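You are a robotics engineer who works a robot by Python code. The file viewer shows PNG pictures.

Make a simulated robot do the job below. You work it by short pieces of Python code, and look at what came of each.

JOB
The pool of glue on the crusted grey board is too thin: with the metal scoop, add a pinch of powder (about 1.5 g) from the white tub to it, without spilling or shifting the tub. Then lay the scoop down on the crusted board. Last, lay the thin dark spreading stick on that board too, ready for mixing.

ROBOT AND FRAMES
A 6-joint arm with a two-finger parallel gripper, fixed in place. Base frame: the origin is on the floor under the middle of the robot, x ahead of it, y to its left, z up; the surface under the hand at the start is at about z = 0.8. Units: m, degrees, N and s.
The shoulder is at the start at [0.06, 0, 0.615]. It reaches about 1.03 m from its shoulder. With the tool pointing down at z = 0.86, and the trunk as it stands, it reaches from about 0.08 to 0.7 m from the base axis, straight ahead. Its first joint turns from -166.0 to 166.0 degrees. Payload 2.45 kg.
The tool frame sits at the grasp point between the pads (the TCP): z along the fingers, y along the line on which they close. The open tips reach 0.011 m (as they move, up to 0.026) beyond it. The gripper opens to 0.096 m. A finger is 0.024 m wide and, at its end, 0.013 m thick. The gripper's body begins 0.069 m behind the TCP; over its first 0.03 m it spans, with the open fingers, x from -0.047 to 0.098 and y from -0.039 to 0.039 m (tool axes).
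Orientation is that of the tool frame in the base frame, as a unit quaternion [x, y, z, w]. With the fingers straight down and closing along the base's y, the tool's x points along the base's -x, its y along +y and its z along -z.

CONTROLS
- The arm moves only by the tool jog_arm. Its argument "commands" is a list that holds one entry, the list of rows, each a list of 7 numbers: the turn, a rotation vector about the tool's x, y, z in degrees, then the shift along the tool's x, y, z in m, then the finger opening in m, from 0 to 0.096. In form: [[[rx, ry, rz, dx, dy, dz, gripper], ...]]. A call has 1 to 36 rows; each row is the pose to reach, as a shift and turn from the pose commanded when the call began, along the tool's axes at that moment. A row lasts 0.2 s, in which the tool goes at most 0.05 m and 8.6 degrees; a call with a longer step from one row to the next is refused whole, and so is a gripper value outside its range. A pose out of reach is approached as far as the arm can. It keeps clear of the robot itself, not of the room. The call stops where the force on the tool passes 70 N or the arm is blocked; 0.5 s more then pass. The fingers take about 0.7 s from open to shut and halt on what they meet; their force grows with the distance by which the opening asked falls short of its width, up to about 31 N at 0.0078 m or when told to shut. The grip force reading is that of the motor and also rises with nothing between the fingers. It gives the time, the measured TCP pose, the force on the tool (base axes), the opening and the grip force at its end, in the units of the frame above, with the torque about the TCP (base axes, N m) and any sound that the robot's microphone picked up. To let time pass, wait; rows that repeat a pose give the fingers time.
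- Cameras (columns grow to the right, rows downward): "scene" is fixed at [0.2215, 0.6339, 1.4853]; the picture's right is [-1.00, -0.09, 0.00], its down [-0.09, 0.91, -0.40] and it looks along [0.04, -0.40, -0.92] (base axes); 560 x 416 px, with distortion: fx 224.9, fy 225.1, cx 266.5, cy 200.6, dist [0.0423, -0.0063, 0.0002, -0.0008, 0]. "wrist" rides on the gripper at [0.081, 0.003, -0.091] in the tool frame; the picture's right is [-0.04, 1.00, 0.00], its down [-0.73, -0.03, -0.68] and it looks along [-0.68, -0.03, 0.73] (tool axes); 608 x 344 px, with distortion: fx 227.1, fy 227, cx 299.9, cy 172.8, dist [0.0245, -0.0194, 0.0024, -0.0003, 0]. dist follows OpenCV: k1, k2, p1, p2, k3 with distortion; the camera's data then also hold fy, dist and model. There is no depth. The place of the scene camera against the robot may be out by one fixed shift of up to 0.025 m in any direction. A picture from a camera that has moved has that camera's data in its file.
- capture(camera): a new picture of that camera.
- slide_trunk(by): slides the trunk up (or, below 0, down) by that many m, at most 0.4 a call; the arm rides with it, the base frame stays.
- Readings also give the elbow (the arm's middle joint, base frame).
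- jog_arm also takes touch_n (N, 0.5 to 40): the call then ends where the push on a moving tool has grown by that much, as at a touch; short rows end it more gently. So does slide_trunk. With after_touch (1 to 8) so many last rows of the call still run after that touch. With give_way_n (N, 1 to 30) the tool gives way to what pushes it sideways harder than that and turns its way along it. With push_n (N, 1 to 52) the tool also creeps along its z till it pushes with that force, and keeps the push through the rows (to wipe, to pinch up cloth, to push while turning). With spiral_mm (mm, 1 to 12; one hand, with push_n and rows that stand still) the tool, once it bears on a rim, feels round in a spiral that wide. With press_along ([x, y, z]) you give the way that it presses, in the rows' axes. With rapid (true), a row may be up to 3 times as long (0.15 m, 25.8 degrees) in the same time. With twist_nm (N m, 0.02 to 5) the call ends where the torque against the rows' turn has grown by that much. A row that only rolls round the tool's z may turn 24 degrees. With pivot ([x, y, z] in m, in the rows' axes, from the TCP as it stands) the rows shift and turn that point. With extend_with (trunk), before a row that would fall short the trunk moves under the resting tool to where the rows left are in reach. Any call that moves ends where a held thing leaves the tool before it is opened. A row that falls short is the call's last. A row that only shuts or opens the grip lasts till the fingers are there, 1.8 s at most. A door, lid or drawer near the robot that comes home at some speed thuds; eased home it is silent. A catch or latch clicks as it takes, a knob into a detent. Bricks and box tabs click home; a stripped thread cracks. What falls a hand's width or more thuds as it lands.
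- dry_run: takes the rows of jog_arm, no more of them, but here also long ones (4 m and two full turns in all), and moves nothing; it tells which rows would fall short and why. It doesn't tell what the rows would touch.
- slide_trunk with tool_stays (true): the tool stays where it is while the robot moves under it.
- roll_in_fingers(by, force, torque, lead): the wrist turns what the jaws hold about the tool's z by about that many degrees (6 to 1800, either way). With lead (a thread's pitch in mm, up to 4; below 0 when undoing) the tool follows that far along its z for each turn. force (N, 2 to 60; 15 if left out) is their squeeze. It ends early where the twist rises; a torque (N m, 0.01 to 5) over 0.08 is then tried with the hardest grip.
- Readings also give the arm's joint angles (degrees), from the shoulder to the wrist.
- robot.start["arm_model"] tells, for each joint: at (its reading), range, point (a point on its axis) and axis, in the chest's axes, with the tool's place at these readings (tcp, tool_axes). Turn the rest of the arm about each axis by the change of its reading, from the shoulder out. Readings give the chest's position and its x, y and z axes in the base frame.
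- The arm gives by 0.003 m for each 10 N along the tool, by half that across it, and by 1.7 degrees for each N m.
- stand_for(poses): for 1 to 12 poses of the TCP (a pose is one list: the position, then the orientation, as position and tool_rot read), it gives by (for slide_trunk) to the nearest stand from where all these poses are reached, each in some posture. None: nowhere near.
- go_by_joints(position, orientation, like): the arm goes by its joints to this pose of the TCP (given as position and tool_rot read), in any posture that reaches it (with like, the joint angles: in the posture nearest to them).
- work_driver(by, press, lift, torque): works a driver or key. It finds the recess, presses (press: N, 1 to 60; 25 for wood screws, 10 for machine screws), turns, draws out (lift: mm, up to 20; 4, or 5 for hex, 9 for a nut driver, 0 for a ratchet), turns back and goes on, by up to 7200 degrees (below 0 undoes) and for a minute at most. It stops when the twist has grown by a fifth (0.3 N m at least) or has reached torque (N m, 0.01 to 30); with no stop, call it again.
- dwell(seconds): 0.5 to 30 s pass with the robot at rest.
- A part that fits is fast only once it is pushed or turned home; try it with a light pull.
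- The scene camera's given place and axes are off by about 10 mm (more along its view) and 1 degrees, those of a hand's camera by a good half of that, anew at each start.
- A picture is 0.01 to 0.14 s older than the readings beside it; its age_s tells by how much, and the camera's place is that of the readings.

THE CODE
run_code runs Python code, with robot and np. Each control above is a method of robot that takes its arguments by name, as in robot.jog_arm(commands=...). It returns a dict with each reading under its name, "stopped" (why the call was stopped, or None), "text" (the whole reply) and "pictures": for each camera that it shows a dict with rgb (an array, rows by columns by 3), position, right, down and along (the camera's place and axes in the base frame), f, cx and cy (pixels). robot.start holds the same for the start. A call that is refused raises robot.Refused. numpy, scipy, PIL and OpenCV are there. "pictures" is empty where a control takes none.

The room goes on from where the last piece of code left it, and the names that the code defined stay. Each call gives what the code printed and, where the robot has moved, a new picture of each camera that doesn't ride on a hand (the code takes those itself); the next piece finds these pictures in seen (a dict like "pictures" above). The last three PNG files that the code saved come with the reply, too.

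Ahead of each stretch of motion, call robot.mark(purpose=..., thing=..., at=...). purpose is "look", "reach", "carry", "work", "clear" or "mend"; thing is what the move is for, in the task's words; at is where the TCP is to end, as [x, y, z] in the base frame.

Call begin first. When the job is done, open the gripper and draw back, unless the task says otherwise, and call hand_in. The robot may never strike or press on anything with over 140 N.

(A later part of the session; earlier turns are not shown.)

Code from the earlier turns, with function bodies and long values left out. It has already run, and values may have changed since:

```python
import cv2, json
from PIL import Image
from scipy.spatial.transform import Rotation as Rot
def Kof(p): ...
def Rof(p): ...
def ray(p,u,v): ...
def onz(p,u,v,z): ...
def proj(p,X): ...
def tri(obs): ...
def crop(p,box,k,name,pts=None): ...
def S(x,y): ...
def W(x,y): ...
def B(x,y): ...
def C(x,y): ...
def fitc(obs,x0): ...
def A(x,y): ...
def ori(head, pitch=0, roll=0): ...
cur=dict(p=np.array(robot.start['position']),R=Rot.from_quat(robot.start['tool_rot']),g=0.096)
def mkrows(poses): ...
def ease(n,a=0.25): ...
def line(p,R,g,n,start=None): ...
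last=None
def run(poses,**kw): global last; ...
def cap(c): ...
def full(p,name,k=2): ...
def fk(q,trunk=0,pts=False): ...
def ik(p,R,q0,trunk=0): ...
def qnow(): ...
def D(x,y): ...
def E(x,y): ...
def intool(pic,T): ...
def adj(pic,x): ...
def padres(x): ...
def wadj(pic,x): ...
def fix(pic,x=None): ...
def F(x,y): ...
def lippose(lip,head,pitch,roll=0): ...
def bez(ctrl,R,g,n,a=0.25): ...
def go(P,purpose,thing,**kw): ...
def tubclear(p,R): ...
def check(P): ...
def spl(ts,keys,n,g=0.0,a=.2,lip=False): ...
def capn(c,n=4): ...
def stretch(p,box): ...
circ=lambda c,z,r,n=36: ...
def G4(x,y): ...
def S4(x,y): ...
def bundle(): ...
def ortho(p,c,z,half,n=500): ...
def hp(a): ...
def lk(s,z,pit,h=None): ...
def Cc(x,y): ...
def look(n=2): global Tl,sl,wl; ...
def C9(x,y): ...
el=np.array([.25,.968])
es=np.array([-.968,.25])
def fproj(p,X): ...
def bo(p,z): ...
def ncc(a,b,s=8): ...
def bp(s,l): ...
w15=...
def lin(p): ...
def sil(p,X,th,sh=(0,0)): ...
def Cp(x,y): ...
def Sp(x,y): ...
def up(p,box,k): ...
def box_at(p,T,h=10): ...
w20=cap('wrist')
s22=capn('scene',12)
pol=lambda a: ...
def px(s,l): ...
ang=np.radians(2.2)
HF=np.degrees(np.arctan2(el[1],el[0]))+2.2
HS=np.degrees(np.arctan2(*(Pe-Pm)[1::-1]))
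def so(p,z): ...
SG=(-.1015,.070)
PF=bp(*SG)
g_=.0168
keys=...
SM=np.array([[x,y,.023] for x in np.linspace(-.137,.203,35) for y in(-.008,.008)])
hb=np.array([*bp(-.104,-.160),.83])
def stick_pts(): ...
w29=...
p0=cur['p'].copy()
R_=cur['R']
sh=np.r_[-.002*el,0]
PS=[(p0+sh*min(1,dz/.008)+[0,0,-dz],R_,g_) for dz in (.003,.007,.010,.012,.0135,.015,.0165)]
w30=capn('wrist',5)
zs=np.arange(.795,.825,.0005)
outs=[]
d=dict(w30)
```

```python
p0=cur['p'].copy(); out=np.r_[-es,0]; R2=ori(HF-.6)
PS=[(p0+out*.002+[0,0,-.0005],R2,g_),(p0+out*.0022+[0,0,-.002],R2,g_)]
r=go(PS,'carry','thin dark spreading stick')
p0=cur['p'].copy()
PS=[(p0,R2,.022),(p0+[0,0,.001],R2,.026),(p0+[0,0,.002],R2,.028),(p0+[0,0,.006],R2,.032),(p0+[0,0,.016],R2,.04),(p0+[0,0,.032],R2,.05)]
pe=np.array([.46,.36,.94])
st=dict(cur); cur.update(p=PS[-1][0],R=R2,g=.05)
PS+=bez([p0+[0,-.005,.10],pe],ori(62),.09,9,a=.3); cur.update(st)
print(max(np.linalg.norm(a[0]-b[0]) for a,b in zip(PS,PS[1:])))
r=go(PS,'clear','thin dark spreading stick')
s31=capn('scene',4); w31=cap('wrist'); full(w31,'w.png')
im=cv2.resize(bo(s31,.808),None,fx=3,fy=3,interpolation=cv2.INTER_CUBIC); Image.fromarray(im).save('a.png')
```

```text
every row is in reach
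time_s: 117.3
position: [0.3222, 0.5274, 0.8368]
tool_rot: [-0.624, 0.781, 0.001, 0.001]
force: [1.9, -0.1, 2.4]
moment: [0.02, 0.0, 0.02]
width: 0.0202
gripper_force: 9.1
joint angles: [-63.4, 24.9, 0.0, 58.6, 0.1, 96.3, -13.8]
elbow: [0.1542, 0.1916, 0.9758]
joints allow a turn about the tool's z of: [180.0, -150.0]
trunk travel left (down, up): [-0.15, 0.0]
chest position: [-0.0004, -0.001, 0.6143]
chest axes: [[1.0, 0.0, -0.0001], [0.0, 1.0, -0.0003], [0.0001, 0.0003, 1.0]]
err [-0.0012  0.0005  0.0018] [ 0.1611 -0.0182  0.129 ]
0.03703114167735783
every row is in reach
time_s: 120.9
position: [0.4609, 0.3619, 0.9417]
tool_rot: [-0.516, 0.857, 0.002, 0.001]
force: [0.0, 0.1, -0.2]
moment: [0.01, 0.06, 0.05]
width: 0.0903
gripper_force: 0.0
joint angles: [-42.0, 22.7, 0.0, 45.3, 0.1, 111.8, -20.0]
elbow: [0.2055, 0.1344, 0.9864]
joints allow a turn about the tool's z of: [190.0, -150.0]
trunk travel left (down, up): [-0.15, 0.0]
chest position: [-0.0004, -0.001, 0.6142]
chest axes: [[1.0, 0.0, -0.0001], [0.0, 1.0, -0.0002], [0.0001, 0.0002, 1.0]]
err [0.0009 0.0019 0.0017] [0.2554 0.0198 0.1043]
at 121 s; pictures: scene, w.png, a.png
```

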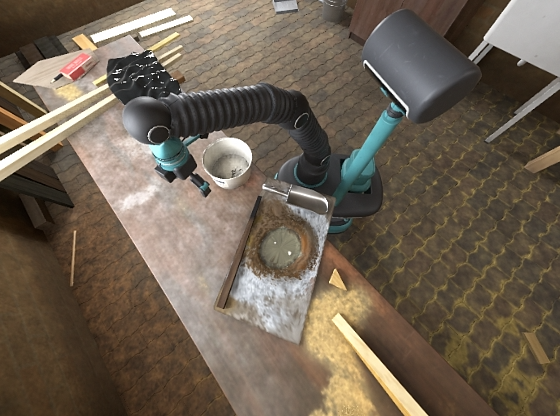

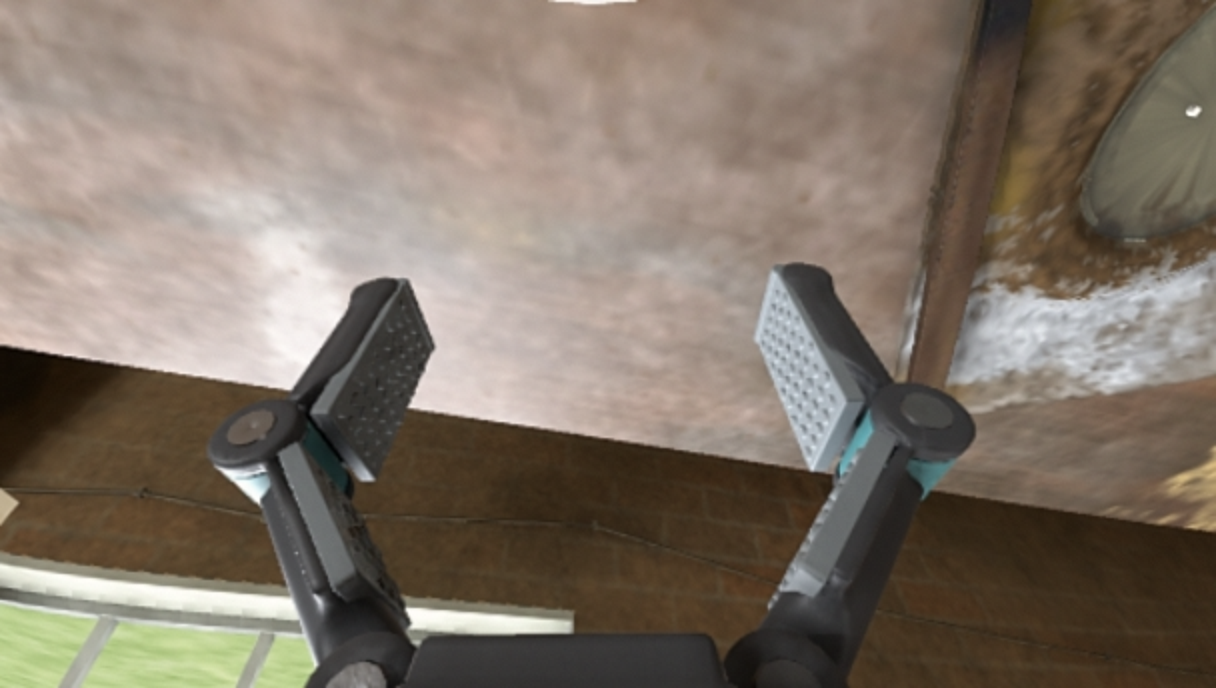

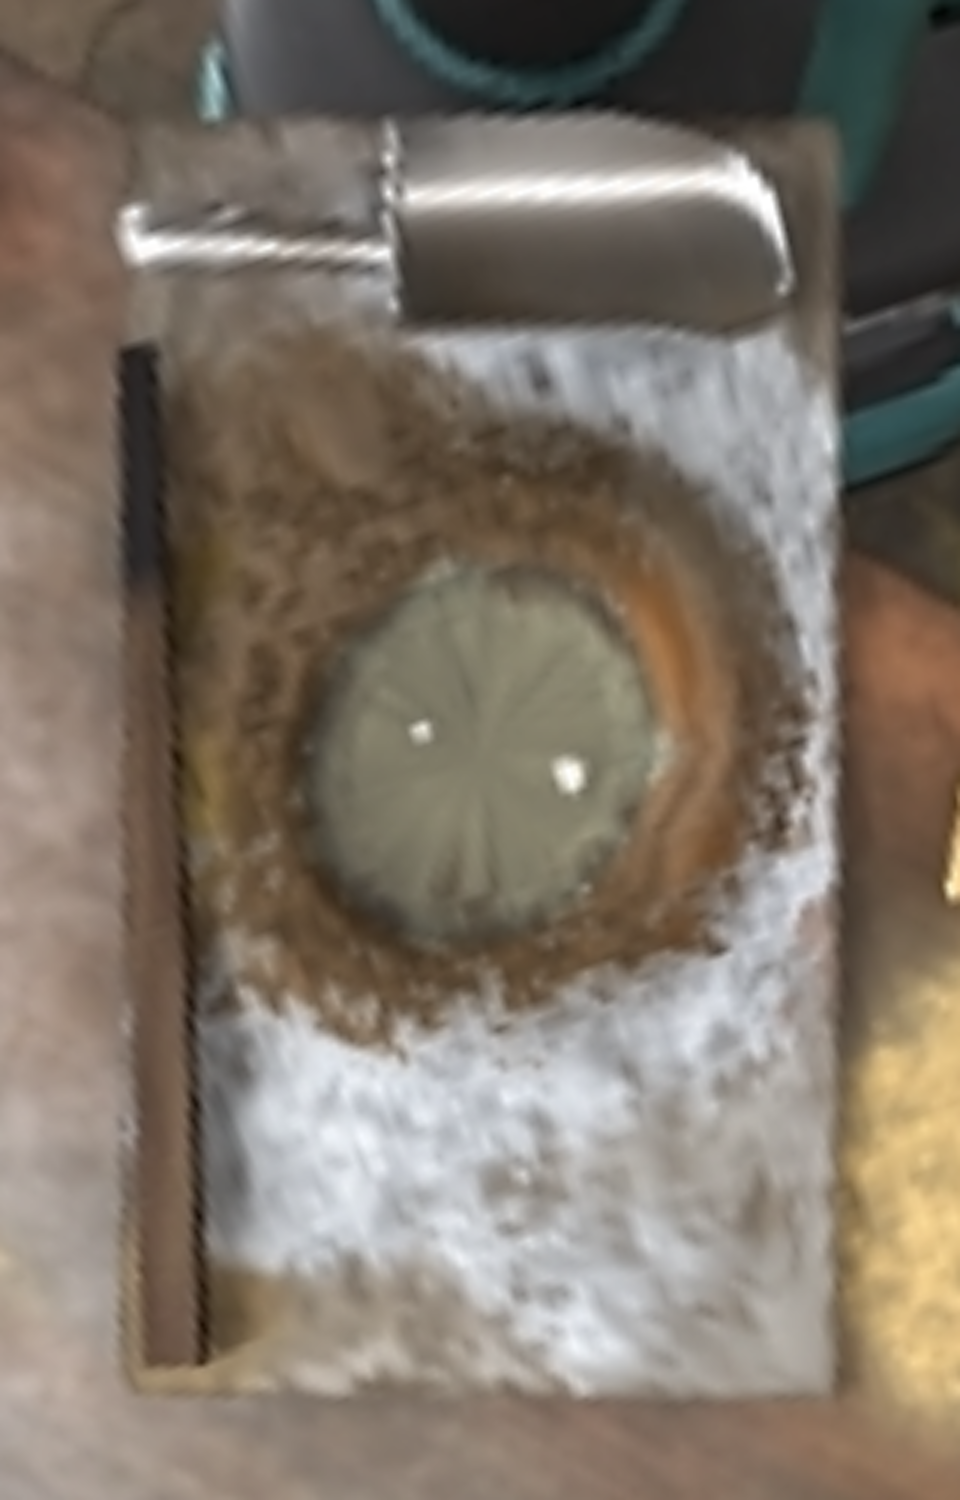

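```python
w32=capn('wrist',5); s32=capn('scene',5)
d=dict(w32); d['rgb']=(255*(w32['rgb']/255.)**.7).astype(np.uint8); crop(d,(420,0,560,215),5,'a.png')
Image.fromarray(cv2.resize(np.clip(128+3*(s32['rgb'].astype(float)-s22['rgb']),0,255).astype(np.uint8)[20:400,10:440],None,fx=2.5,fy=2.5,interpolation=cv2.INTER_CUBIC)).save('b.png')
```

```text
at 121 s; pictures: a.png, b.png
```

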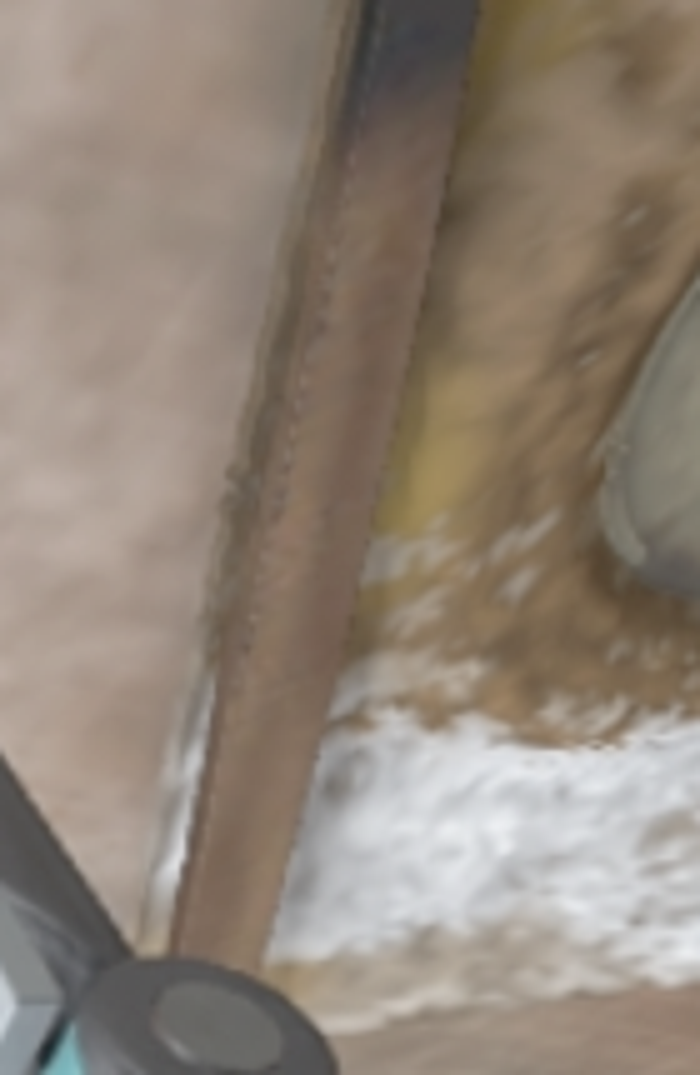

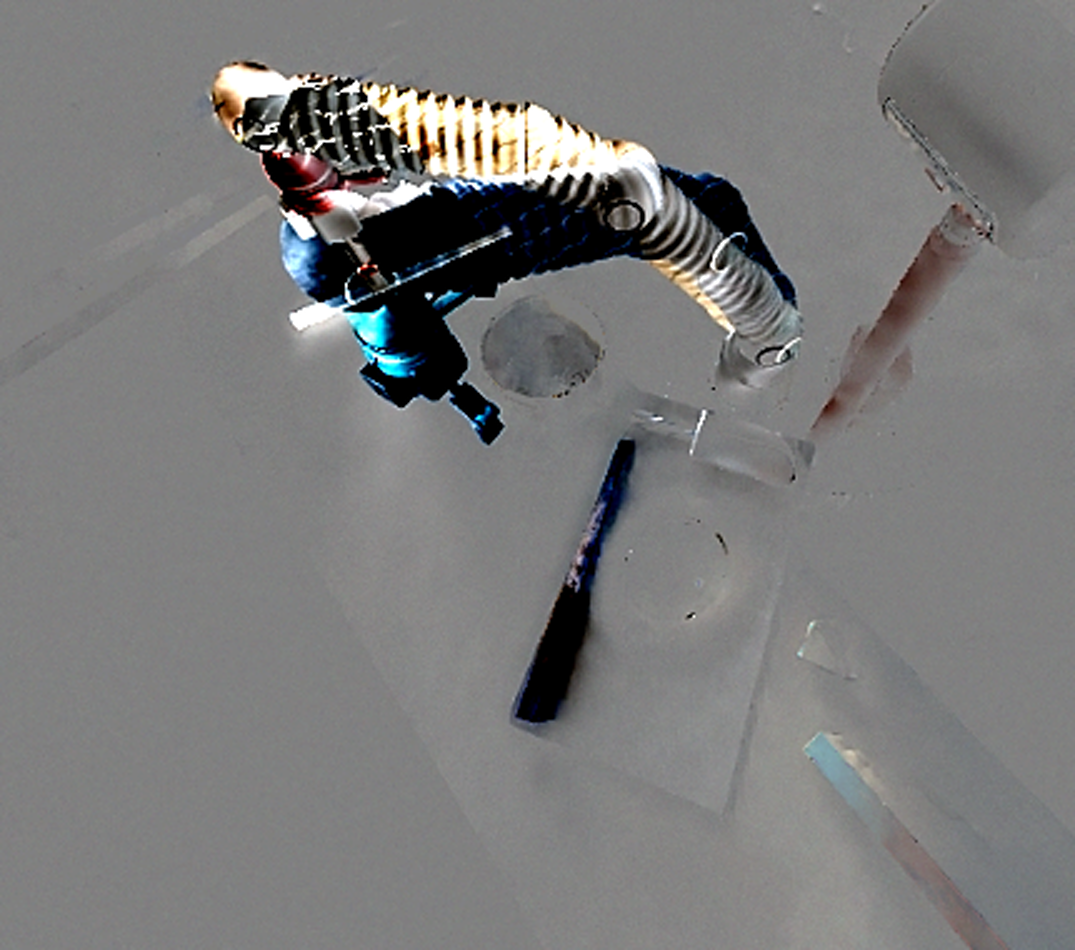

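Request:
hand_in()

```text
Handed in.
```

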